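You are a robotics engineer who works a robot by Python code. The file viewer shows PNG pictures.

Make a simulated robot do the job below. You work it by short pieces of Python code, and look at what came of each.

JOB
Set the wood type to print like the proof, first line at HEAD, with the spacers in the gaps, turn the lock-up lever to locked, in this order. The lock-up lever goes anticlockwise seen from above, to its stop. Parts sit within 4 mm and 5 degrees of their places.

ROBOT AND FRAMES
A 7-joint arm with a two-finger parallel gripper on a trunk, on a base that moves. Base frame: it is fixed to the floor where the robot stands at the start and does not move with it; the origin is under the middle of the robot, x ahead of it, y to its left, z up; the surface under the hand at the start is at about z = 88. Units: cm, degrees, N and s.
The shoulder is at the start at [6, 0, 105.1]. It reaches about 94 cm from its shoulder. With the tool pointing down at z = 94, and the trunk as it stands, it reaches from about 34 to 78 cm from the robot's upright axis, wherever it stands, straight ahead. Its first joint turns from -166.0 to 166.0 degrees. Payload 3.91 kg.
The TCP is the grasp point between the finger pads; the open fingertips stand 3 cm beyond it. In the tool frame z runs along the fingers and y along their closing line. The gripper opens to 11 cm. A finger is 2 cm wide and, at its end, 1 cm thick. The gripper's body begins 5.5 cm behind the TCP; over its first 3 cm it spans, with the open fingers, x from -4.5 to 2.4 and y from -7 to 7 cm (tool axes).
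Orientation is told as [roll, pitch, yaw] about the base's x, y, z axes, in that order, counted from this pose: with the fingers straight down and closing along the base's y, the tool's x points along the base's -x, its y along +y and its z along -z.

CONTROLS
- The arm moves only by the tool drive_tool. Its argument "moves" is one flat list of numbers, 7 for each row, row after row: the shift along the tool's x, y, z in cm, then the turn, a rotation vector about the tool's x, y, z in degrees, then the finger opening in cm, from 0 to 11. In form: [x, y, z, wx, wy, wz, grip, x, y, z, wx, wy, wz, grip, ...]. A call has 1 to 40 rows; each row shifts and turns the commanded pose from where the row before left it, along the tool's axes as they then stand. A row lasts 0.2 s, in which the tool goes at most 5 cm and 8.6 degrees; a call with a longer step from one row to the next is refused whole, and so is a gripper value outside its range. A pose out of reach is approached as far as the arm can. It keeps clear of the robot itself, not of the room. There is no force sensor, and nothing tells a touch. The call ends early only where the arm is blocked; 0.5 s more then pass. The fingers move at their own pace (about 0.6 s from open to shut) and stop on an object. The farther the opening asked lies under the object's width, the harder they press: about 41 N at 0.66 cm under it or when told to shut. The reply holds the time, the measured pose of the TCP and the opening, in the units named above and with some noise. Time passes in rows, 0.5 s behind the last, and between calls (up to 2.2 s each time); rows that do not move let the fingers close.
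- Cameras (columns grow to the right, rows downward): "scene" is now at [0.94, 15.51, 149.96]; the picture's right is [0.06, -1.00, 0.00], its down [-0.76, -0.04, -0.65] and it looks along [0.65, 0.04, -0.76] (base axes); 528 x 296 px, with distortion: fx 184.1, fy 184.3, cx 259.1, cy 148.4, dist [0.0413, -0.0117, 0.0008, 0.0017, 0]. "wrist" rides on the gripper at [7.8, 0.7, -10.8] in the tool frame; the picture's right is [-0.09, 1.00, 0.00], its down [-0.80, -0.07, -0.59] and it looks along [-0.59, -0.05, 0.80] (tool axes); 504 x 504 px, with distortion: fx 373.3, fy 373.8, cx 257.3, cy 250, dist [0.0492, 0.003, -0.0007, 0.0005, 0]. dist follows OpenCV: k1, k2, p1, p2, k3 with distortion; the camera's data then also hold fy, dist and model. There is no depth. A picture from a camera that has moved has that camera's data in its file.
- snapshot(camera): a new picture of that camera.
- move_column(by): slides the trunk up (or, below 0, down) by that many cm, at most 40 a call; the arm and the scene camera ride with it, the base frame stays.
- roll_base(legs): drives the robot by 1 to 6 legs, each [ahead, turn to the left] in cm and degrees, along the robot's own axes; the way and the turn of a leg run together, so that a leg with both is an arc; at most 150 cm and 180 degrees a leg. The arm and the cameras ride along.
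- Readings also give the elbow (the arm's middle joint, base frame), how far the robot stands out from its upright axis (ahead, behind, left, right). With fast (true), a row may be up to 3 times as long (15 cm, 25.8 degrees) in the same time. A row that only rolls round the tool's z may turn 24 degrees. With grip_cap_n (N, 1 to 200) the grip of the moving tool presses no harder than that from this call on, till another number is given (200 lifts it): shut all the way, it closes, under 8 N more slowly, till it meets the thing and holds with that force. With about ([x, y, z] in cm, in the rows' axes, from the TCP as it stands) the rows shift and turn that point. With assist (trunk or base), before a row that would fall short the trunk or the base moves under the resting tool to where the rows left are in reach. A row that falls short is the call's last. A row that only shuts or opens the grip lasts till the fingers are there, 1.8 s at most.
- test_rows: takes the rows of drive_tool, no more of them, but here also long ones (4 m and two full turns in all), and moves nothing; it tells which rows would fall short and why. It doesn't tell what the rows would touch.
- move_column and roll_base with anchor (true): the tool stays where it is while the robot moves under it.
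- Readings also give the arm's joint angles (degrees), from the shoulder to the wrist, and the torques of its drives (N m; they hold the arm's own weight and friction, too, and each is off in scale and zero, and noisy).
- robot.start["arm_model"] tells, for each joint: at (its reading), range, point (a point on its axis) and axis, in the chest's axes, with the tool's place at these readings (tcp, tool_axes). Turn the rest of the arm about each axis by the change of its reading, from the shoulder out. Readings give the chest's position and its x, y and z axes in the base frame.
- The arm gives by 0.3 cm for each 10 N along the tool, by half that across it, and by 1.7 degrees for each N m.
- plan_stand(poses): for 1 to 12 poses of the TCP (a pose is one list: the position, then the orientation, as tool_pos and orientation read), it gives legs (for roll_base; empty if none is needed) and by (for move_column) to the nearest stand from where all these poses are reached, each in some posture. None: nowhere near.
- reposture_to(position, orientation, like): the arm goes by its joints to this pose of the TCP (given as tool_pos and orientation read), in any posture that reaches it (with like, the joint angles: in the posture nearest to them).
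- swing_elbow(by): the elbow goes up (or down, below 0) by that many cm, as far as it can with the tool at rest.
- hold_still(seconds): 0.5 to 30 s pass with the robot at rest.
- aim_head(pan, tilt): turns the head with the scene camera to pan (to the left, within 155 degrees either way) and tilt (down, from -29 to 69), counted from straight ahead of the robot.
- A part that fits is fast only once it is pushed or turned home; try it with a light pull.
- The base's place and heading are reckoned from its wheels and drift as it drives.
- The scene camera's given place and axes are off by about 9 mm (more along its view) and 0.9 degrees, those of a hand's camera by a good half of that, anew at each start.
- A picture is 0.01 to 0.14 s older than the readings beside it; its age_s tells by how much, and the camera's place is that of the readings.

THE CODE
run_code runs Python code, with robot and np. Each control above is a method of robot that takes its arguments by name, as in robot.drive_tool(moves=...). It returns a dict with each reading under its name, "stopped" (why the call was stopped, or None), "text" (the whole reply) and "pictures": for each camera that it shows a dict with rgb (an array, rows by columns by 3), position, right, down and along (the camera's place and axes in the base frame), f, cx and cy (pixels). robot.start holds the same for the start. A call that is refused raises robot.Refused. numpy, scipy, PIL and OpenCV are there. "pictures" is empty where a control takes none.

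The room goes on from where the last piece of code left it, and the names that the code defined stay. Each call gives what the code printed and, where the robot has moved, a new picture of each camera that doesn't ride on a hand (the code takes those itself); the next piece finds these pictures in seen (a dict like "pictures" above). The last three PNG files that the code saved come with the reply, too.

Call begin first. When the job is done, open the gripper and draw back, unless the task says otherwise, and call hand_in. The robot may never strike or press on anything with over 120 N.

Request:
begin()

```text
The code runs in /workdir/runs/start0.
t: 0.0
tool_pos: [45.05, -15.71, 117.29]
orientation: [0.0, -0.1, 0.0]
width: 11.0
joint angles: [9.8, 5.4, -13.0, 98.8, 1.2, 76.0, -23.1]
joint torques: [0.86, -11.61, -0.25, -8.61, -0.06, -0.13, -0.07]
elbow: [12.91, -2.0, 142.84]
trunk travel left (down, up): [-49.6, 11.4]
robot x, y, heading: [0.16, 0.12, -0.2]
stands out: [50.2, 25.0, 25.8, 25.8]
chest position: [0.06, -0.01, 105.13]
chest axes: [[1.0, 0.0, 0.0], [0.0, 1.0, 0.0], [0.0, 0.0, 1.0]]
head pan, tilt: [3.4, 49.3]
at 0 s; pictures: scene
```

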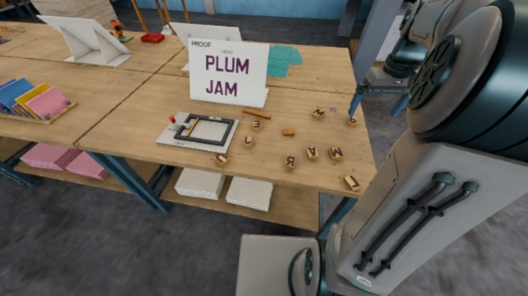

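```python
from PIL import Image
import cv2, json
print({k:(v if k not in('pictures',) else None) for k,v in robot.start.items()})
r=robot.snapshot(camera='scene'); p=r['pictures']['scene']
print({k:v for k,v in p.items() if k!='rgb'})
Image.fromarray(p['rgb']).crop((130,20,400,220)).resize((1350,1000),Image.BICUBIC).save('s.png')
r=robot.snapshot(camera='wrist'); p=r['pictures']['wrist']
print({k:v for k,v in p.items() if k!='rgb'})
Image.fromarray(p['rgb']).resize((1008,1008),Image.BICUBIC).save('w.png')
```

```text
{'stopped': None, 'text': 't: 0.0\ntool_pos: [45.05, -15.71, 117.29]\norientation: [0.0, -0.1, 0.0]\nwidth: 11.0\njoint angles: [9.8, 5.4, -13.0, 98.8, 1.2, 76.0, -23.1]\njoint torques: [0.86, -11.61, -0.25, -8.61, -0.06, -0.13, -0.07]\nelbow: [12.91, -2.0, 142.84]\ntrunk travel left (down, up): [-49.6, 11.4]\nrobot x, y, heading: [0.16, 0.12, -0.2]\nstands out: [50.2, 25.0, 25.8, 25.8]\nchest position: [0.06, -0.01, 105.13]\nchest axes: [[1.0, 0.0, 0.0], [0.0, 1.0, 0.0], [0.0, 0.0, 1.0]]\nhead pan, tilt: [3.4, 49.3]', 't': 0.0, 'tool_pos': [45.05, -15.71, 117.29], 'orientation': [0.0, -0.1, 0.0], 'width': 11.0, 'joint angles': [9.8, 5.4, -13.0, 98.8, 1.2, 76.0, -23.1], 'joint torques': [0.86, -11.61, -0.25, -8.61, -0.06, -0.13, -0.07], 'elbow': [12.91, -2.0, 142.84], 'trunk travel left (down, up)': [-49.6, 11.4], 'robot x, y, heading': [0.16, 0.12, -0.2], 'stands out': [50.2, 25.0, 25.8, 25.8], 'chest position': [0.06, -0.01, 105.13], 'chest axes': [[1.0, 0.0, 0.0], [0.0, 1.0, 0.0], [0.0, 0.0, 1.0]], 'head pan, tilt': [3.4, 49.3], 'pictures': None, 'arm_model': {'at': [9.85, 5.36, -13.04, 98.77, 1.25, 76.01, -23.13], 'range': [[-164.0, 164.0], [-84.0, 118.0], [-147.0, 147.0], [2.0, 147.0], [-164.0, 164.0], [-115.0, 115.0], [-172.0, 172.0]], 'point': [[6.0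, 0.0, -15.99], [6.0, 0.0, 0.01], [7.05, -0.19, 11.36], [12.96, -2.08, 37.5], [23.83, -6.63, 38.46], [45.06, -15.71, 32.7], [45.06, -15.71, 25.7]], 'axis': [[0.0, 0.0, -1.0], [0.171, 0.9853, 0.0], [0.0921, -0.016, 0.9956], [0.388, 0.9214, -0.021], [0.8923, -0.3812, -0.2418], [0.3929, 0.9196, 0.0001], [0.0, 0.0001, -1.0]], 'slides': [False, False, False, False, False, False, False], 'tcp': [45.06, -15.7, 12.2], 'tool_axes': [[-1.0, 0.0, 0.0], [0.0, 1.0, 0.0001], [0.0, 0.0001, -1.0]]}}
{'position': array([  0.94,  15.51, 149.96]), 'right': array([ 0.0588, -0.9983,  0.    ]), 'down': array([-0.7569, -0.0446, -0.652 ]), 'along': array([ 0.6509,  0.0383, -0.7582]), 'f': 184.1, 'cx': 259.1, 'cy': 148.4, 'fy': 184.3, 'dist': array([ 0.0413, -0.0117,  0.0008,  0.0017,  0.    ]), 'model': 'radial', 'age_s': 0.032}
{'position': array([ 37.44, -14.99, 128.14]), 'right': array([8.740e-02, 9.962e-01, 3.000e-04]), 'down': array([ 0.8009, -0.0704,  0.5946]), 'along': array([ 0.5923, -0.0517, -0.8041]), 'f': 373.3, 'cx': 257.3, 'cy': 250.0, 'fy': 373.8, 'dist': array([ 0.0492,  0.003 , -0.0007,  0.0005,  0.    ]), 'model': 'radial', 'age_s': 0.025}
at 0 s; pictures: s.png, w.png
```

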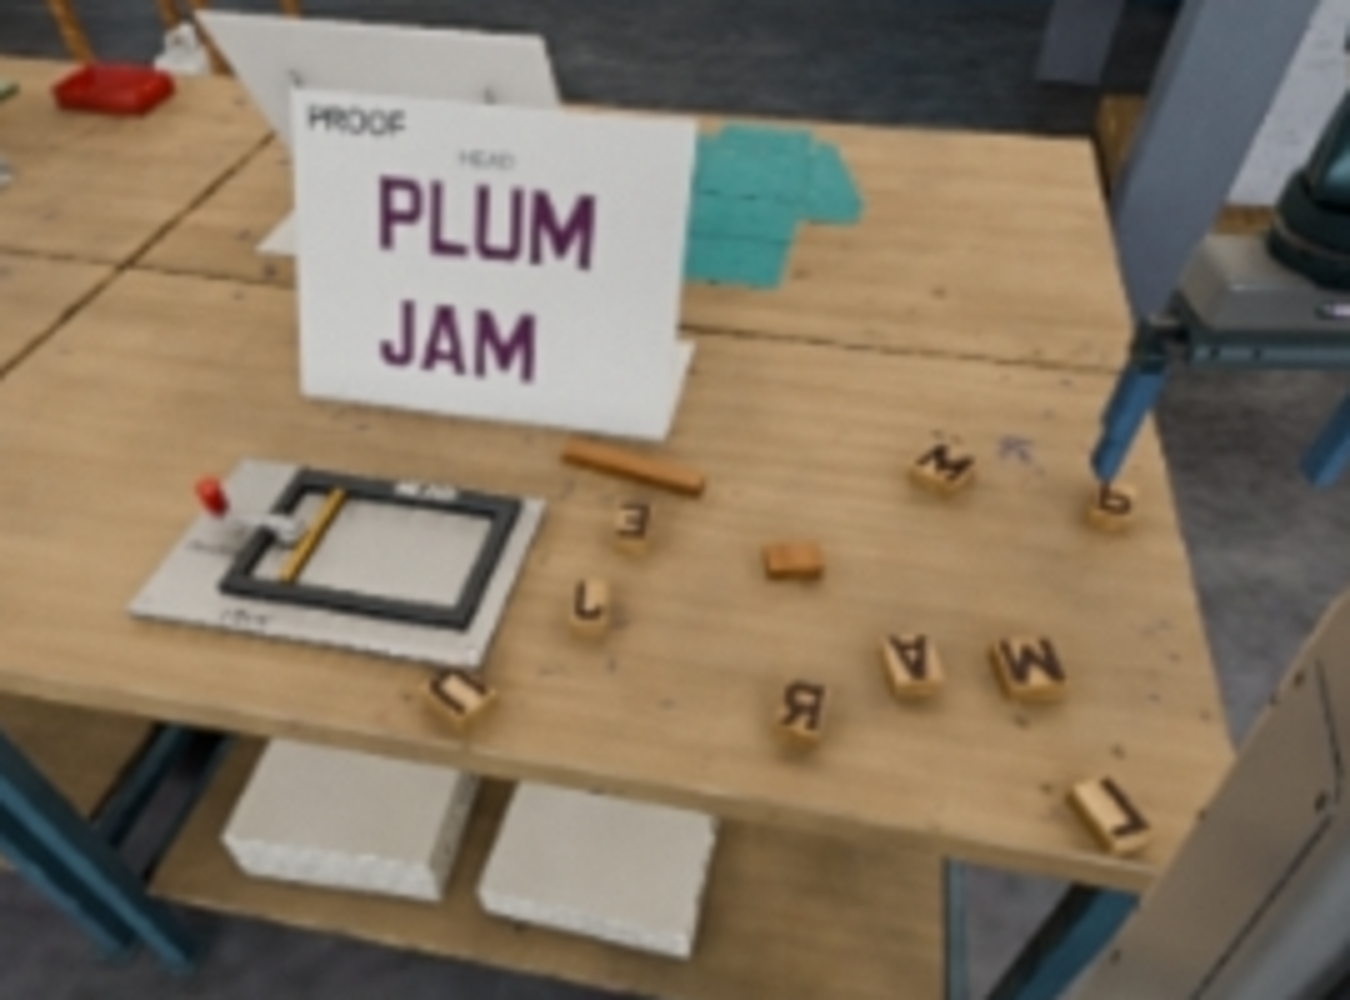

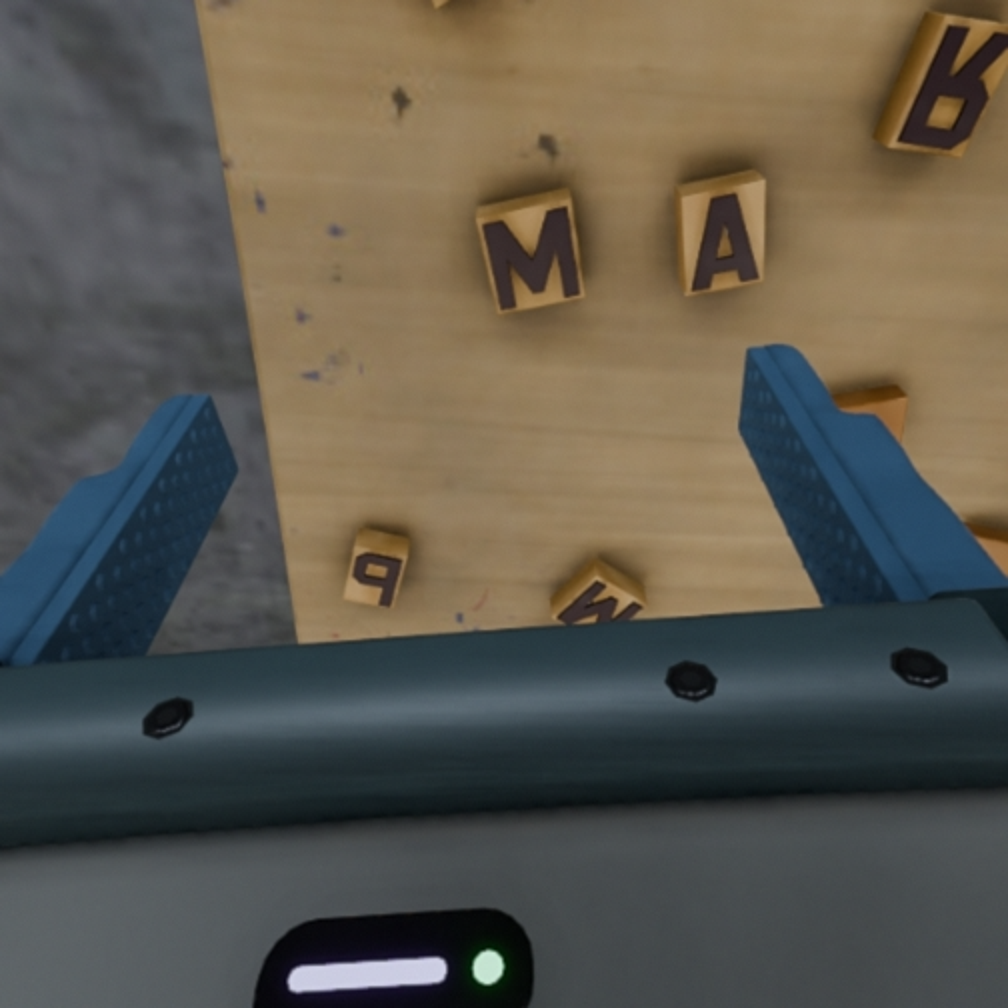

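```python
from scipy.spatial.transform import Rotation as Rot
from PIL import ImageDraw
R0=np.diag([-1.,1,-1])
def Rof(o): return Rot.from_euler('xyz',o,degrees=True).as_matrix()@R0
def KD(p): return np.array([[p['f'],0,p['cx']],[0,p.get('fy',p['f']),p['cy']],[0,0,1.]]),np.array(p['dist'],float)
def Rc(p): 
    M=np.array([p['right'],p['down'],p['along']],float); u,s,vt=np.linalg.svd(M); return u@vt
def proj(p,X):
    X=np.asarray(X,float).reshape(-1,3); K,D=KD(p)
    c=(X-p['position'])@Rc(p).T
    z=np.maximum(c[:,2],1e-3); x=c[:,0]/z;y=c[:,1]/z; r2=x*x+y*y
    k=1+D[0]*r2+D[1]*r2*r2
    xd=x*k+2*D[2]*x*y+D[3]*(r2+2*x*x); yd=y*k+D[2]*(r2+2*y*y)+2*D[3]*x*y
    o=np.stack([K[0,0]*xd+K[0,2],K[1,1]*yd+K[1,2]],1)
    o[(r2>4)|(c[:,2]<=0)]=-1000
    return o
def ray(p,uv):
    K,D=KD(p); n=cv2.undistortPoints(np.asarray(uv,float).reshape(-1,1,2),K,D).reshape(-1,2)
    d=np.c_[n,np.ones(len(n))]@Rc(p); return d/np.linalg.norm(d,axis=1)[:,None]
def unproj(p,uv,z):
    d=ray(p,uv); t=(z-p['position'][2])/d[:,2]; return p['position']+d*t[:,None]
def ortho(p,x0,x1,y0,y1,z,s=30,grid=1,name=None):
    # up=+x, left=+y
    W=int((y1-y0)*s);H=int((x1-x0)*s)
    yy,xx=np.meshgrid(y1-(np.arange(W)+.5)/s,x1-(np.arange(H)+.5)/s)
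    uv=proj(p,np.c_[xx.ravel(),yy.ravel(),np.full(xx.size,z)]).astype(np.float32).reshape(H,W,2)
    im=cv2.remap(np.ascontiguousarray(p['rgb']),uv[...,0],uv[...,1],cv2.INTER_CUBIC)
    if not grid: 
        if name: Image.fromarray(im).save(name)
        return im
    I=Image.fromarray(im); d=ImageDraw.Draw(I)
    for x in np.arange(np.ceil(x0/grid)*grid,x1,grid):
        v=(x1-x)*s; d.line([(0,v),(8,v)],fill=(255,0,0)); d.text((10,v-5),'%g'%x,fill=(255,0,0))
        for y in np.arange(np.ceil(y0/grid)*grid,y1,grid):
            u=(y1-y)*s; d.ellipse([u-1,v-1,u+1,v+1],fill=(0,255,255))
    for y in np.arange(np.ceil(y0/grid)*grid,y1,grid):
        u=(y1-y)*s; d.line([(u,0),(u,8)],fill=(255,0,0)); d.text((u-5,10),'%g'%y,fill=(255,0,0))
    if name: I.save(name)
    return np.array(I)
S0=robot.snapshot(camera='scene')['pictures']['scene']
ortho(S0,30,85,-35,55,90,s=14,grid=5,name='o.png');
W0=p
ortho(W0,35,85,-35,15,90,s=18,grid=5,name='o2.png');
```

```text
at 0 s; pictures: o.png, o2.png
```

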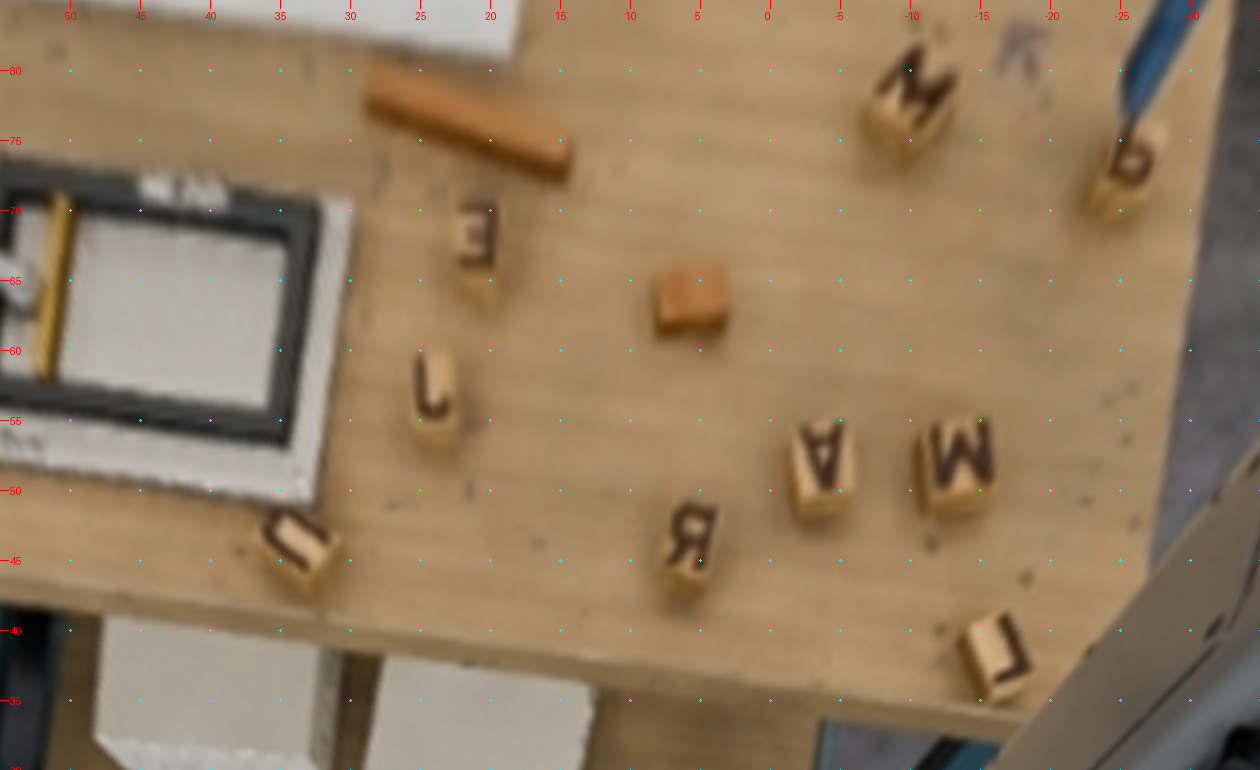

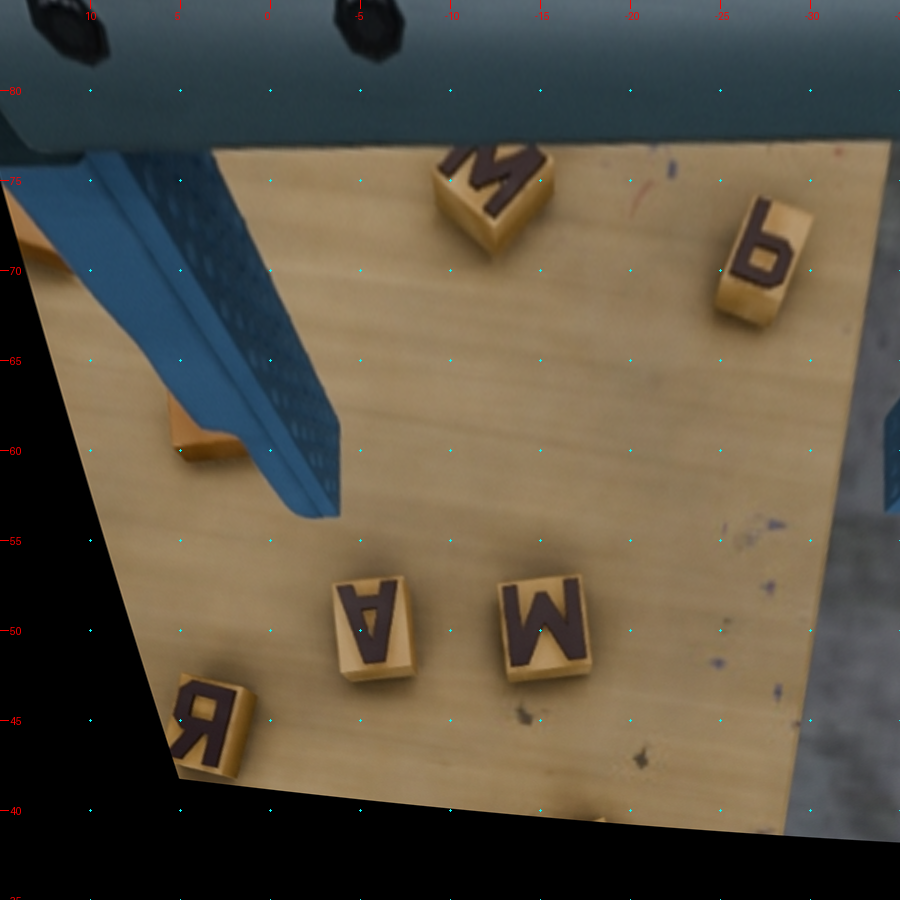

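```python
ims=[]
for pan,tilt in [(60,55),(140,50),(-140,50),(0,69)]:
    r=robot.aim_head(pan=pan,tilt=tilt)
    q=robot.snapshot(camera='scene')['pictures']['scene']; ims.append(q)
Image.fromarray(np.vstack([np.hstack([ims[0]['rgb'],ims[1]['rgb']]),np.hstack([ims[2]['rgb'],ims[3]['rgb']])])).resize((1584,888),Image.BICUBIC).save('a.png')
r=robot.aim_head(pan=15,tilt=45)
print(r['text'])
print(robot.plan_stand(poses=[[71,-27,93,0,0,70],[66,58,96,0,0,0],[70,50,93,0,0,83],[37,-17,93,0,0,90],[45,33,93,0,0,90]]))
```

```text
t: 11.8
tool_pos: [45.05, -15.7, 117.29]
orientation: [0.0, -0.1, 0.0]
width: 11.0
joint angles: [9.8, 5.4, -13.0, 98.8, 1.2, 76.0, -23.1]
joint torques: [1.02, -11.58, -0.17, -8.61, -0.08, -0.11, -0.05]
elbow: [12.91, -2.0, 142.84]
trunk travel left (down, up): [-49.6, 11.4]
robot x, y, heading: [0.16, 0.12, -0.2]
stands out: [50.2, 25.0, 26.3, 25.8]
chest position: [0.06, -0.01, 105.13]
chest axes: [[1.0, 0.0, 0.0], [0.0, 1.0, 0.0], [0.0, 0.0, 1.0]]
head pan, tilt: [15.0, 45.0]
{'stopped': None, 'text': 'legs: [[0.0, 45.0], [21.21, 0.0], [0.0, -60.0]]\nby: 10.0', 'legs': [[0.0, 45.0], [21.21, 0.0], [0.0, -60.0]], 'by': 10.0, 'pictures': {}}
at 12 s; pictures: scene, a.png
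```

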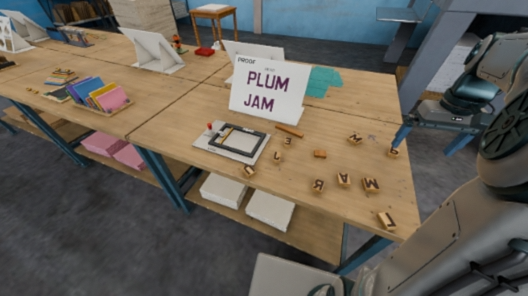

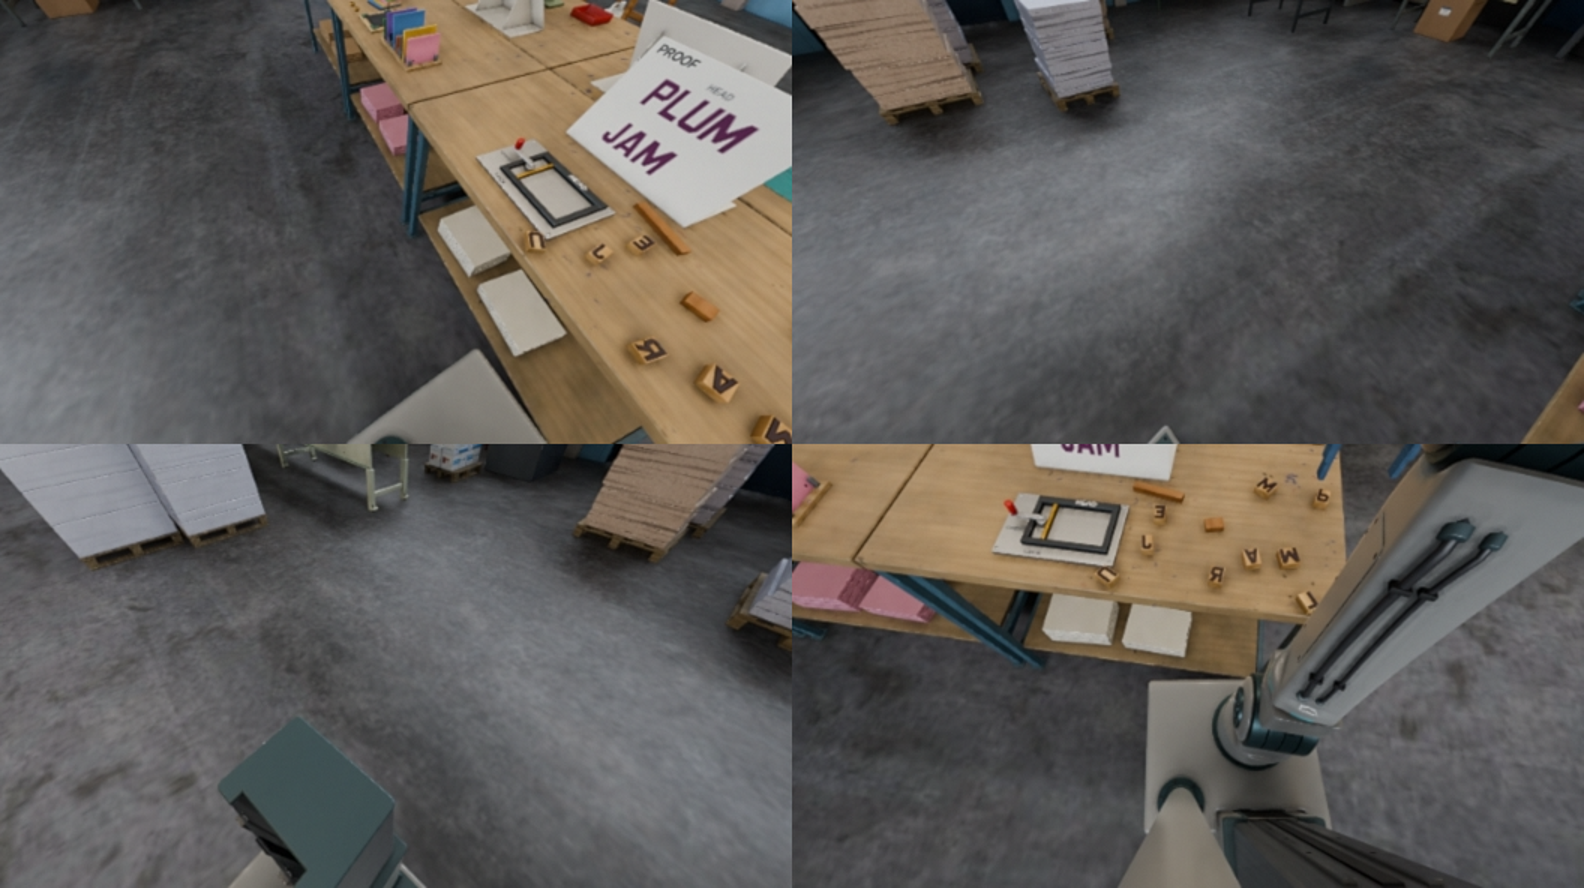

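```python
print(unproj(ims[3],[[(1040-792)/1.5,(665-444)/1.5]],0))
r=robot.roll_base(legs=[[-15,0],[0,58],[20.8,0],[0,-65],[14,0]])
print(r['text'])
r=robot.aim_head(pan=5,tilt=50)
```

```text
[[56.70896846 95.1427961   0.        ]]
t: 21.1
tool_pos: [53.79, -3.97, 117.2]
orientation: [0.0, 0.0, -5.0]
width: 11.0
joint angles: [9.9, 5.4, -13.0, 98.8, 1.2, 76.0, -23.1]
joint torques: [0.95, -11.76, -0.17, -8.55, -0.05, -0.15, -0.08]
elbow: [22.98, 12.23, 142.5]
trunk travel left (down, up): [-49.6, 11.4]
robot x, y, heading: [10.25, 15.83, -5.1]
stands out: [50.2, 25.0, 26.3, 25.8]
chest position: [10.19, 15.57, 105.04]
chest axes: [[0.9963, -0.0857, 0.0003], [0.0857, 0.9963, 0.0], [-0.0003, 0.0001, 1.0]]
head pan, tilt: [15.0, 45.0]
at 22 s; pictures: scene
```

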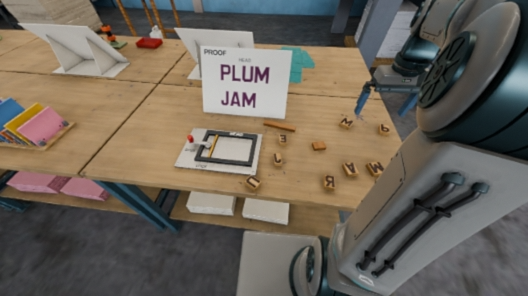

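```python
last=r
GRIP=11.0
def pose(r=None):
    r=r or last
    return np.array(r['tool_pos'],float),Rof(r['orientation'])
def mkrows(P,R,wps,grip,step=4.0,astep=7.0):
    rows=[]
    for (P1,R1) in wps:
        P1=np.array(P1,float)
        rv=Rot.from_matrix(R.T@R1).as_rotvec(degrees=True)
        ang=np.linalg.norm(rv)
        n=max(1,int(np.ceil(max(np.linalg.norm(P1-P)/step,ang/astep))))
        dP=(P1-P)/n; dR=Rot.from_rotvec(rv/n,degrees=True).as_matrix()
        for i in range(n):
            rows.append(list(R.T@dP)+list(rv/n)+[grip]); R=R@dR; P=P+dP
    return rows
def drive(rows,**kw):
    global last
    for i in range(0,len(rows),40):
        last=robot.drive_tool(moves=[float(v) for r_ in rows[i:i+40] for v in r_],**kw)
        if last['stopped']: print('STOPPED',last['stopped']); print(last['text']); return False
    return True
def goto(pos,ori,grip=None,step=4.0,astep=7.0,quiet=False,**kw):
    global GRIP
    if grip is not None: GRIP=grip
    P,R=pose()
    ok=drive(mkrows(P,R,[(pos,Rof(ori))],GRIP,step,astep),**kw)
    if not quiet: print('at',last['tool_pos'],last['orientation'],'w',last['width'],'j',last['joint angles'])
    if not ok: raise RuntimeError('stopped')
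    return ok
V=[]
def snap(name=None,sc=2):
    global last
    r=robot.snapshot(camera='wrist'); p=dict(r['pictures']['wrist'])
    if 'tool_pos' in r: last=r
    p['tp']=np.array(last['tool_pos']); p['to']=np.array(last['orientation']); p['w']=last['width']; p['j']=last['joint angles']
    V.append(p)
    if name: Image.fromarray(p['rgb'][::-1,::-1]).resize((504*sc,504*sc),Image.BICUBIC).save(name)
    print('view',len(V)-1)
    return p
p=snap()
print(list(robot.snapshot(camera='wrist').keys()))
goto([56,20,115],[0,0,-7])
p=snap('a.png')
goto([60,42,112],[0,0,-7])
p=snap('b.png')
print(last['text'])
```

```text
view 0
['stopped', 'text', 'taken', 'pictures']
at [55.98, 20.16, 115.31] [-0.2, 0.0, -7.1] w 11.0 j [-8.8, 2.8, 3.5, 104.9, -0.3, 72.5, 14.7]
view 1
at [60.02, 42.04, 111.82] [-0.1, 0.1, -7.1] w 11.0 j [-26.8, 21.1, 13.0, 86.7, -4.9, 72.9, 42.6]
view 2
t: 25.6
tool_pos: [60.02, 42.04, 111.82]
orientation: [-0.1, 0.1, -7.1]
width: 11.0
joint angles: [-26.8, 21.1, 13.0, 86.7, -4.9, 72.9, 42.6]
joint torques: [1.08, -16.91, 0.71, -8.11, 0.05, -0.17, -0.1]
elbow: [31.5, 22.44, 139.0]
joints allow a turn about the tool's z of: [140.0, -260.0]
trunk travel left (down, up): [-49.6, 11.4]
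robot x, y, heading: [10.26, 15.83, -5.1]
stands out: [52.9, 25.0, 37.6, 25.8]
chest position: [10.21, 15.55, 105.04]
chest axes: [[0.9963, -0.0856, 0.0002], [0.0856, 0.9963, 0.0001], [-0.0002, -0.0001, 1.0]]
head pan, tilt: [5.0, 50.1]
at 26 s; pictures: scene, a.png, b.png
```

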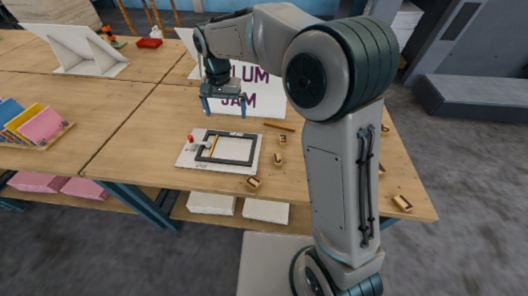

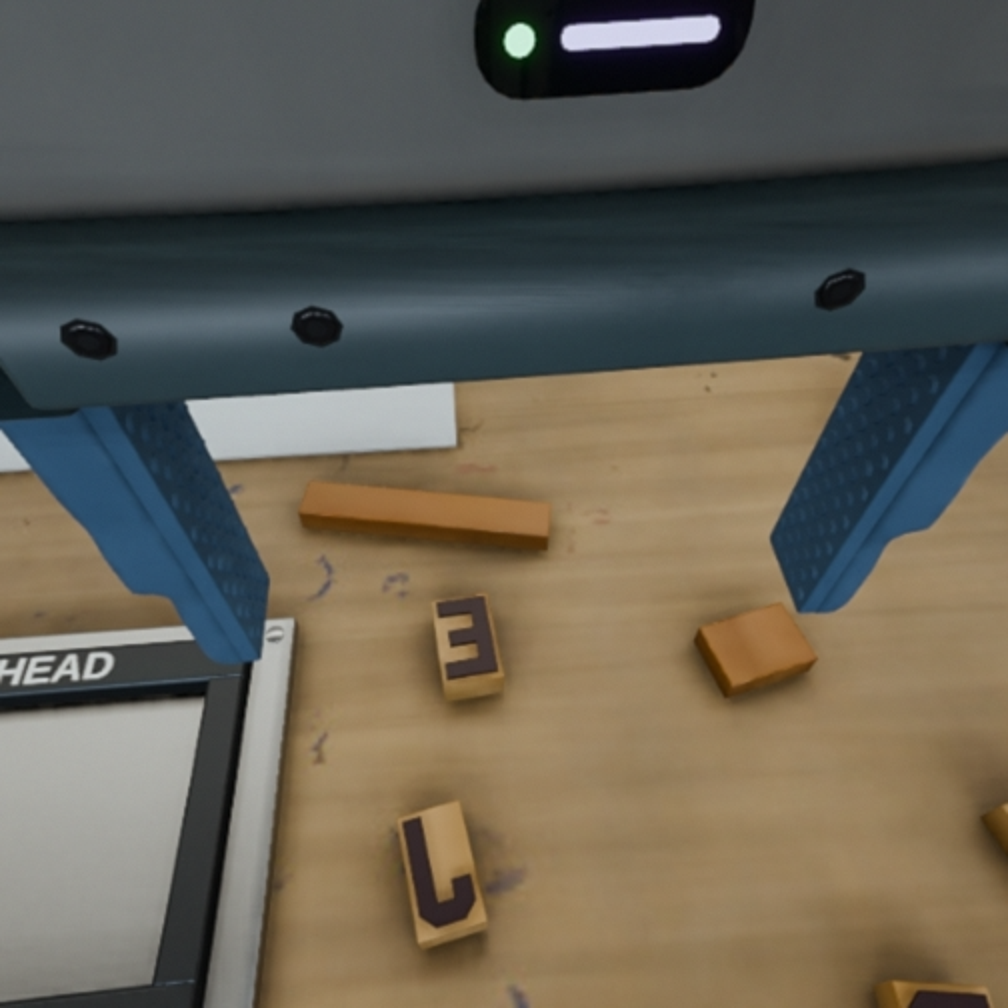

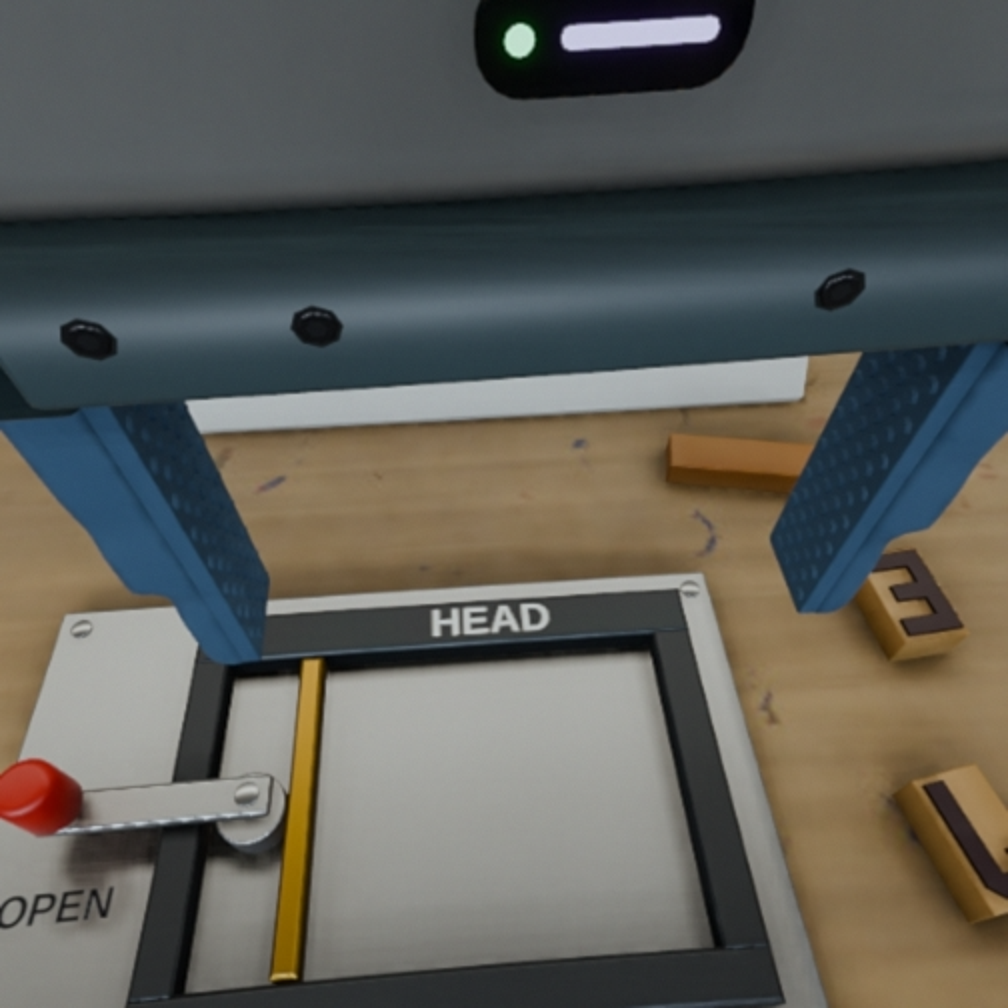

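```python
def vs(pos,ori,name=None):
    goto(pos,ori); robot.hold_still(seconds=0.5); 
    global last
    last=robot.hold_still(seconds=0.5)
    return snap(name)
vs([53,44,112],[0,0,-7])
vs([54,52,110],[0,0,-7],'a.png')
vs([58,40,108],[0,0,40])
vs([60,36,108],[0,0,83],'b.png')
vs([60,42,102],[0,0,83])
vs([56,42,110],[0,0,-50])
vs([60,46,108],[0,0,-97],'c.png')
vs([60,30,108],[0,0,-97])
```

```text
at [52.87, 43.78, 112.03] [0.5, -0.4, -6.7] w 11.0 j [-30.4, 13.4, 15.0, 97.5, -3.6, 68.9, 48.0]
view 3
at [54.08, 52.07, 110.01] [-0.1, 0.2, -6.8] w 11.0 j [-37.6, 24.2, 16.3, 85.6, -6.8, 71.3, 56.6]
view 4
at [57.85, 40.27, 108.13] [-0.1, 0.0, 40.2] w 11.0 j [-18.9, 19.0, 21.7, 97.3, -7.7, 65.2, -2.3]
view 5
at [60.04, 35.75, 107.9] [0.0, 0.0, 83.1] w 11.0 j [-8.2, 19.7, 27.7, 97.8, -10.0, 64.9, -49.2]
view 6
at [59.83, 41.91, 101.93] [-0.1, 0.1, 82.9] w 11.0 j [-16.3, 27.5, 27.1, 96.8, -14.3, 59.1, -39.7]
view 7
at [56.13, 42.05, 110.04] [0.1, 0.1, -50.1] w 11.0 j [-35.7, 16.4, 4.0, 96.2, -1.1, 67.4, 85.2]
view 8
at [59.96, 46.17, 108.18] [-0.3, -0.2, -96.9] w 11.0 j [-42.9, 25.5, -3.8, 85.7, 1.8, 69.2, 130.8]
view 9
at [60.01, 29.84, 107.89] [0.4, 0.3, -96.7] w 11.0 j [-30.6, 14.5, -8.3, 102.5, 2.4, 62.7, 113.3]
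view 10
at 48 s; pictures: scene, a.png, b.png, c.png
```

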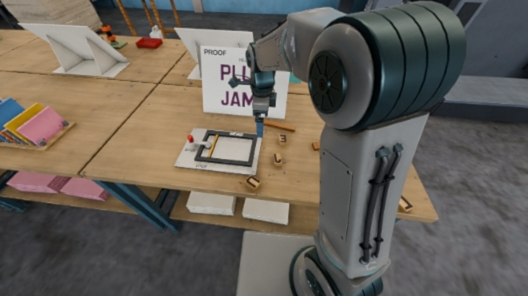

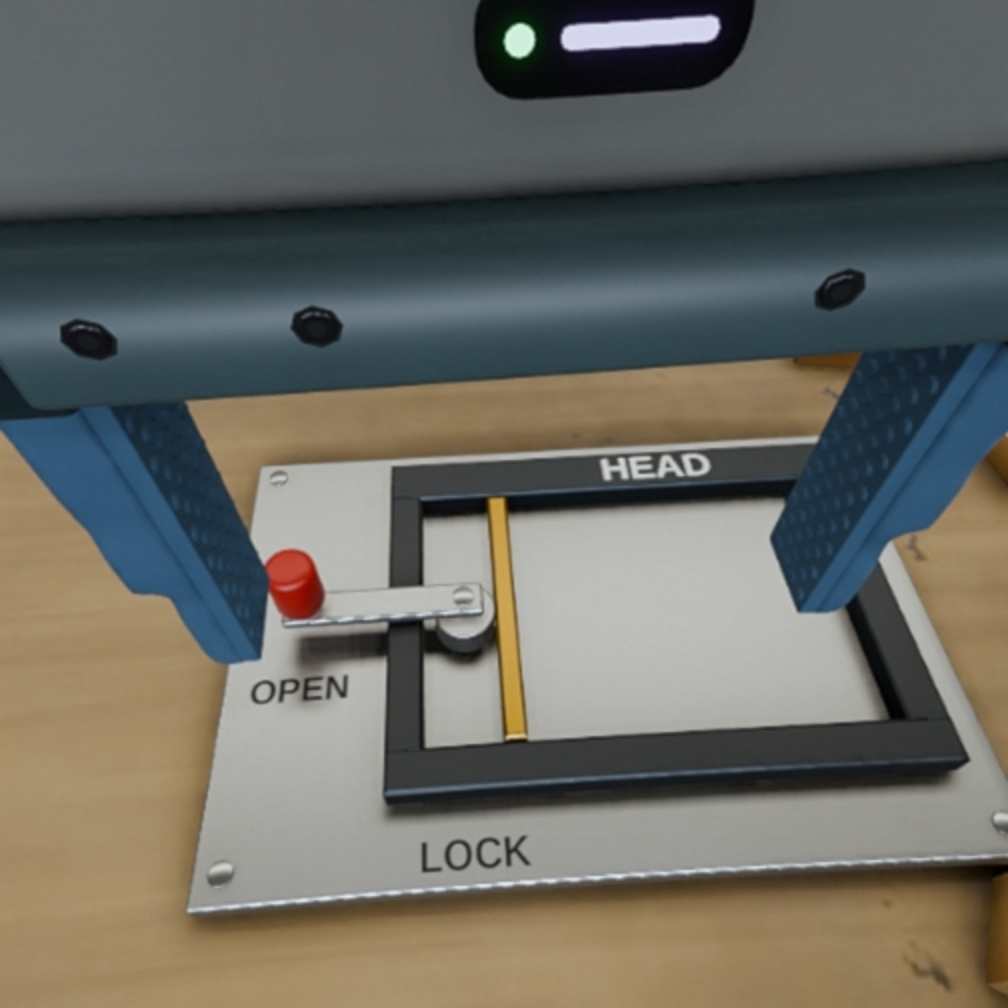

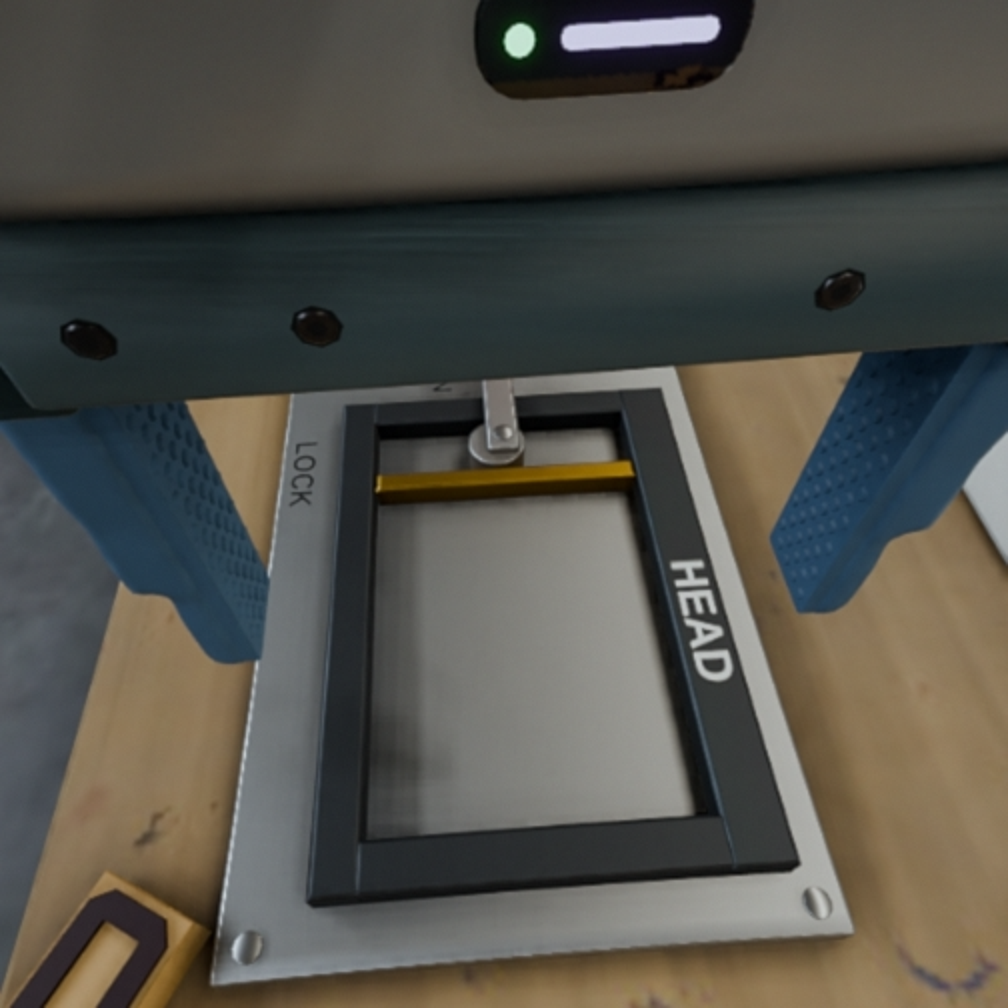

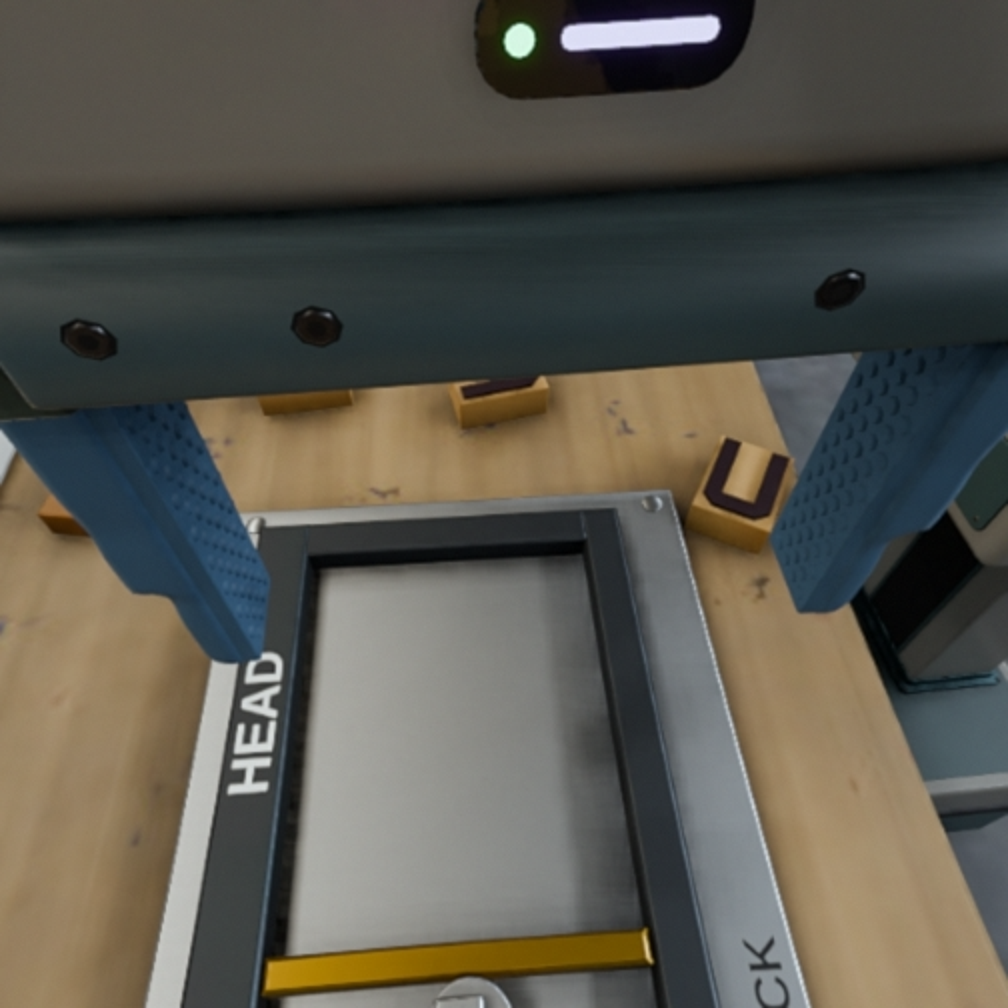

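```python
from scipy.optimize import least_squares
# gripper mask in raw image (open 11); polygon given in the flipped 2x picture
def gmask():
    m=np.zeros((1008,1008),np.uint8)
    poly=np.array([[0,440],[115,610],[165,615],[205,680],[275,680],[285,575],[205,415],[845,368],[755,535],[790,630],[855,625],[900,555],[945,545],[1008,440],[1008,1008],[0,1008]])
    cv2.fillPoly(m,[poly],255)
    return cv2.resize(m,(504,504),interpolation=cv2.INTER_NEAREST)[::-1,::-1].copy()
GM=gmask()
for p in V:
    R=Rof(p['to']); print(np.round(R.T@(p['position']-p['tp']),2), np.round(Rot.from_matrix(Rc(p)@R).as_rotvec(degrees=True),2))
BX=(35,90,-10,70); SS=15
def orth_m(p,z):
    im=ortho(p,*BX,z,s=SS,grid=0); q=dict(p); q['rgb']=GM; m=ortho(q,*BX,z,s=SS,grid=0)
    g=cv2.cvtColor(im,cv2.COLOR_RGB2GRAY).astype(np.float32); g=cv2.GaussianBlur(g,(0,0),1.0)
    return g,cv2.erode((m>250).astype(np.uint8),np.ones((33,33)))
def o2w(u,v,z): return np.array([BX[1]-(v+.5)/SS,BX[3]-(u+.5)/SS,z])
def tracks(VV,z=88.5,rad=22,thr=0.85):
    O=[orth_m(p,z) for p in VV]; T=[]; h=14
    for i,(g,m) in enumerate(O):
        pts=cv2.goodFeaturesToTrack(g,80,0.002,14,mask=m,blockSize=9)
        if pts is None: continue
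        for u,v in pts.reshape(-1,2).astype(int):
            if min(u,v)<h+rad or u>=g.shape[1]-h-rad or v>=g.shape[0]-h-rad: continue
            t=g[v-h:v+h+1,u-h:u+h+1]; tr={i:proj(VV[i],o2w(u,v,z))[0]}
            for j,(g2,m2) in enumerate(O):
                if j==i or not m2[v,u]: continue
                c=cv2.matchTemplate(g2[v-h-rad:v+h+rad+1,u-h-rad:u+h+rad+1],t,cv2.TM_CCOEFF_NORMED)
                b,a=np.unravel_index(c.argmax(),c.shape)
                if c[b,a]<thr or min(a,b)==0 or max(a,b)==2*rad: continue
                cc=c.copy(); cv2.circle(cc,(int(a),int(b)),5,-1,-1)
                if cc.max()>c[b,a]-0.05: continue
                du=.5*(c[b,a-1]-c[b,a+1])/(c[b,a-1]-2*c[b,a]+c[b,a+1]); dv=.5*(c[b-1,a]-c[b+1,a])/(c[b-1,a]-2*c[b,a]+c[b+1,a])
                if not m2[v+b-rad,u+a-rad]: continue
                tr[j]=proj(VV[j],o2w(u+a-rad+du,v+b-rad+dv,z))[0]
            if len(tr)>=3: T.append(tr)
    return T
T=tracks(V); print(len(T),[sum(i in t for t in T) for i in range(len(V))])
```

```text
[  7.7    0.76 -10.81] [ 27.58  30.08 -91.48]
[  7.66   0.61 -10.89] [ 27.54  30.12 -91.6 ]
[  7.68   0.74 -10.81] [ 27.5   30.25 -91.47]
[  7.71   0.88 -10.79] [ 27.46  30.24 -91.45]
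[  7.82   0.79 -10.79] [ 27.65  30.17 -91.5 ]
[  7.87   0.77 -10.86] [ 27.57  30.16 -91.49]
[  7.85   0.59 -10.69] [ 27.66  30.16 -91.52]
[  7.68   0.47 -10.84] [ 27.64  30.18 -91.46]
[  7.81   0.77 -10.93] [ 27.64  30.18 -91.28]
[  7.72   0.84 -10.79] [ 27.85  30.09 -91.53]
[  7.86   0.7  -10.95] [ 27.59  30.25 -91.4 ]
280 [1, 94, 182, 186, 126, 168, 91, 61, 134, 60, 74]
at 48 s; pictures: none, as the robot has not moved
```

```python
for i in range(5):
    r=robot.hold_still(seconds=0.5); q=robot.snapshot(camera='wrist')['pictures']['wrist']
    print(r['tool_pos'],r['orientation'],r['joint angles'],r['chest position'],q['position'],q['along'],q['right'])
```

```text
[59.96, 29.89, 107.91] [0.4, 0.1, -96.8] [-30.7, 14.5, -8.3, 102.5, 2.2, 62.8, 113.5] [10.26, 15.67, 105.07] [ 61.52  37.6  118.88] [-0.1172 -0.5818 -0.8048] [ 0.9788 -0.2045  0.0051]
[59.96, 29.89, 107.92] [0.4, 0.1, -96.8] [-30.7, 14.5, -8.3, 102.5, 2.2, 62.8, 113.5] [10.26, 15.67, 105.07] [ 61.51  37.6  118.88] [-0.1172 -0.5818 -0.8048] [ 0.9788 -0.2045  0.0051]
[59.96, 29.88, 107.92] [0.4, 0.1, -96.8] [-30.7, 14.5, -8.3, 102.5, 2.2, 62.8, 113.5] [10.26, 15.67, 105.07] [ 61.52  37.6  118.88] [-0.1172 -0.5818 -0.8048] [ 0.9788 -0.2045  0.0051]
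[59.96, 29.88, 107.92] [0.4, 0.1, -96.8] [-30.7, 14.5, -8.3, 102.5, 2.2, 62.8, 113.5] [10.26, 15.67, 105.07] [ 61.52  37.6  118.88] [-0.1172 -0.5818 -0.8048] [ 0.9788 -0.2045  0.0052]
[59.96, 29.89, 107.92] [0.4, 0.1, -96.8] [-30.7, 14.5, -8.3, 102.5, 2.2, 62.8, 113.5] [10.26, 15.67, 105.07] [ 61.52  37.6  118.88] [-0.1172 -0.5818 -0.8048] [ 0.9788 -0.2045  0.0052]
at 50 s; pictures: scene
```

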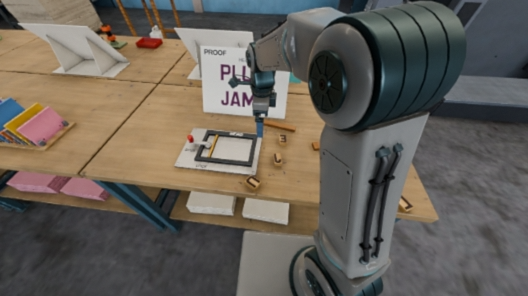

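```python
CT=np.array([7.8,0.7,-10.8]); RCT=Rot.from_matrix(np.array([Rc(p)@Rof(p['to']) for p in V])).mean().as_matrix()
def corr(p,x,mode='cam'):
    q=dict(p)
    if mode=='cam': R=Rc(p); pos=np.array(p['position'])
    else:
        Rt=Rof(p['to']); R=RCT@Rt.T; pos=p['tp']+Rt@CT
    q['position']=pos+R.T@x[:3]; M=Rot.from_rotvec(x[3:6],degrees=True).as_matrix()@R
    q['right'],q['down'],q['along']=M
    return q
def tri(cs,uvs):
    A=np.zeros((3,3));b=np.zeros(3)
    for c,uv in zip(cs,uvs):
        d=ray(c,uv)[0]; M=np.eye(3)-np.outer(d,d); A+=M;b+=M@c['position']
    return np.linalg.solve(A,b)
def prep(T,VV):
    ti=np.array([k for k,t in enumerate(T) for j in t]); vi=np.array([j for t in T for j in t]); uv=np.array([t[j] for t in T for j in t])
    K,D=KD(VV[0]); n=cv2.undistortPoints(uv.reshape(-1,1,2),K,D).reshape(-1,2)
    return ti,vi,n
def resid(C,pp,ret=False):
    ti,vi,n=pp
    Rs=np.array([Rc(c) for c in C])[vi]; Ps=np.array([c['position'] for c in C])[vi]
    d=np.einsum('ni,nij->nj',np.c_[n,np.ones(len(n))],Rs); d/=np.linalg.norm(d,axis=1)[:,None]
    M=np.eye(3)-d[:,:,None]*d[:,None,:]
    A=np.zeros((ti.max()+1,3,3));b=np.zeros((ti.max()+1,3)); np.add.at(A,ti,M); np.add.at(b,ti,np.einsum('nij,nj->ni',M,Ps))
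    X=np.linalg.solve(A,b[...,None])[...,0]
    c=np.einsum('nij,nj->ni',Rs,X[ti]-Ps); e=(c[:,:2]/c[:,2:]-n)*373.5
    return (e,X) if ret else e.ravel()
for mode in('cam','tool'):
    TT=T
    for thr in (4,2.5,1.8,None):
        pp=prep(TT,V)
        s=least_squares(lambda x:resid([corr(p,x,mode) for p in V],pp),np.zeros(6),loss='soft_l1',f_scale=0.7,diff_step=None)
        e,X=resid([corr(p,s.x,mode) for p in V],pp,True); en=np.linalg.norm(e,axis=1)
        print(mode,len(TT),np.round(s.x,3),np.median(en),np.sqrt(np.mean(en**2)))
        if thr: TT=[t for k,t in enumerate(TT) if en[pp[0]==k].max()<thr*(1 if mode=='cam' else 2)]
    if mode=='cam': XC=s.x; Xs=X; TG=TT
print(np.round(Xs[np.argsort(Xs[:,2])][::3],2))
```

```text
cam 280 [ 0.668  0.067 -0.948  0.674 -0.359 -0.387] 0.533905862690492 1.3379273081716974
cam 274 [ 0.67   0.143 -1.036  0.662 -0.363 -0.383] 0.5327664100565281 0.7828796298647601
cam 272 [ 0.667  0.183 -1.103  0.674 -0.368 -0.383] 0.5288103346045241 0.7720199615625629
cam 243 [ 0.668  0.144 -1.017  0.636 -0.369 -0.381] 0.5024239206271188 0.6898271675419575
tool 280 [ 0.46  -1.312  1.225  0.415 -0.774 -0.443] 0.5841740271940418 1.4054041732694433
tool 278 [ 0.461 -1.323  1.245  0.413 -0.773 -0.445] 0.5832494665195044 0.8910805961428419
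tool 278 [ 0.461 -1.323  1.245  0.413 -0.773 -0.445] 0.5832494665195044 0.8910805961428419
tool 274 [ 0.463 -1.248  1.147  0.409 -0.775 -0.442] 0.5741467912567411 0.7862194077853843
[[47.27 38.28 88.47]
 [47.29 38.23 88.5 ]
 [72.3  23.79 88.53]
 [72.49 28.15 88.54]
 [73.42 27.3  88.58]
 [74.89 27.59 88.59]
 [62.61 28.66 88.62]
 [63.86 28.33 88.63]
 [79.76 32.69 88.67]
 [63.92 28.38 88.7 ]
 [49.15 27.27 88.76]
 [72.35 28.29 88.76]
 [77.41 28.38 88.77]
 [46.17 28.29 88.79]
 [74.65 27.76 88.91]
 [72.25 28.39 88.92]
 [58.12 25.42 89.29]
 [69.12 29.77 89.51]
 [70.36 29.44 89.59]
 [61.89 58.32 89.6 ]
 [60.87 58.58 89.62]
 [60.86 58.63 89.63]
 [52.84 52.38 89.68]
 [52.82 53.56 89.69]
 [53.41 54.66 89.7 ]
 [52.98 54.71 89.71]
 [53.05 55.95 89.73]
 [53.46 54.68 89.73]
 [52.94 52.34 89.74]
 [69.28 53.47 89.87]
 [69.39 29.85 89.9 ]
 [68.49 48.76 89.95]
 [57.52 54.92 90.04]
 [65.03 54.23 90.2 ]
 [69.04 50.85 90.46]
 [65.27 21.27 90.57]
 [67.   33.52 90.62]
 [69.92 53.81 90.66]
 [65.21 21.33 90.67]
 [58.27 22.26 90.73]
 [58.25 22.27 90.74]
 [58.22 22.31 90.78]
 [57.96 24.63 90.81]
 [55.14 22.86 90.83]
 [55.71 22.1  90.85]
 [55.17 22.97 90.86]
 [69.18 31.55 90.89]
 [69.1  41.3  90.9 ]
 [69.23 49.09 90.91]
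 [69.96 38.23 90.91]
 [70.25 42.16 90.92]
 [70.17 42.12 90.93]
 [69.28 50.03 90.96]
 [52.42 34.06 91.01]
 [68.27 50.49 91.04]
 [46.67 34.01 91.05]
 [69.   49.58 91.06]
 [55.82 23.71 91.07]
 [70.55 43.59 91.08]
 [45.02 31.19 91.11]
 [69.45 43.21 91.13]
 [69.34 42.05 91.13]
 [70.31 42.29 91.14]
 [69.81 40.31 91.14]
 [69.23 42.08 91.14]
 [69.76 38.09 91.14]
 [68.94 41.16 91.14]
 [69.83 40.26 91.15]
 [69.78 38.13 91.15]
 [69.31 42.08 91.16]
 [69.06 42.13 91.16]
 [70.48 43.51 91.17]
 [69.19 42.11 91.18]
 [69.44 43.26 91.21]
 [62.65 54.19 91.22]
 [62.65 54.11 91.23]
 [70.   43.11 91.24]
 [61.85 51.39 91.27]
 [62.13 51.29 91.33]
 [62.54 53.63 91.42]
 [62.85 52.09 91.53]]
at 50 s; pictures: none, as the robot has not moved
```

```python
def vs(pos,ori,name=None):
    global last
    goto(pos,ori); last=robot.hold_still(seconds=0.5)
    return snap(name)
vs([58,36,106],[0,25,-97])
vs([56,40,108],[0,25,-7],'a.png')
vs([56,36,108],[25,10,-7])
vs([56,40,108],[-25,10,-7])
vs([52,30,106],[0,-15,-7])
vs([46,30,106],[0,15,-7],'b.png')
vs([62,22,106],[0,10,-7],'c.png')
```

```text
at [58.07, 35.94, 105.8] [-0.1, 24.9, -97.4] w 11.0 j [-23.6, 12.3, -2.1, 112.7, 31.4, 49.0, 94.2]
view 11
at [56.05, 40.0, 108.36] [0.2, 24.9, -6.6] w 11.0 j [-23.1, 27.0, 11.3, 86.9, 9.5, 87.0, 33.5]
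view 12
at [55.83, 35.99, 107.83] [24.5, 9.7, -7.0] w 11.0 j [-10.6, 12.4, 11.9, 109.6, 27.9, 59.4, 11.7]
view 13
at [56.1, 40.05, 108.26] [-24.9, 10.1, -6.8] w 11.0 j [-35.5, 28.9, 9.0, 84.4, -14.3, 92.1, 46.7]
view 14
at [52.2, 30.06, 105.88] [0.0, -15.4, -7.4] w 11.0 j [-26.4, 0.1, 5.6, 125.9, -12.9, 42.1, 43.2]
view 15
at [45.93, 29.89, 106.18] [0.0, 15.2, -6.9] w 11.0 j [-23.2, 4.5, 4.0, 120.0, 7.6, 69.0, 25.7]
view 16
at [62.21, 21.94, 105.75] [0.0, 10.1, -7.0] w 11.0 j [-13.7, 21.3, -1.8, 97.0, 3.2, 71.5, 12.7]
view 17
at 66 s; pictures: scene, a.png, b.png, c.png
```

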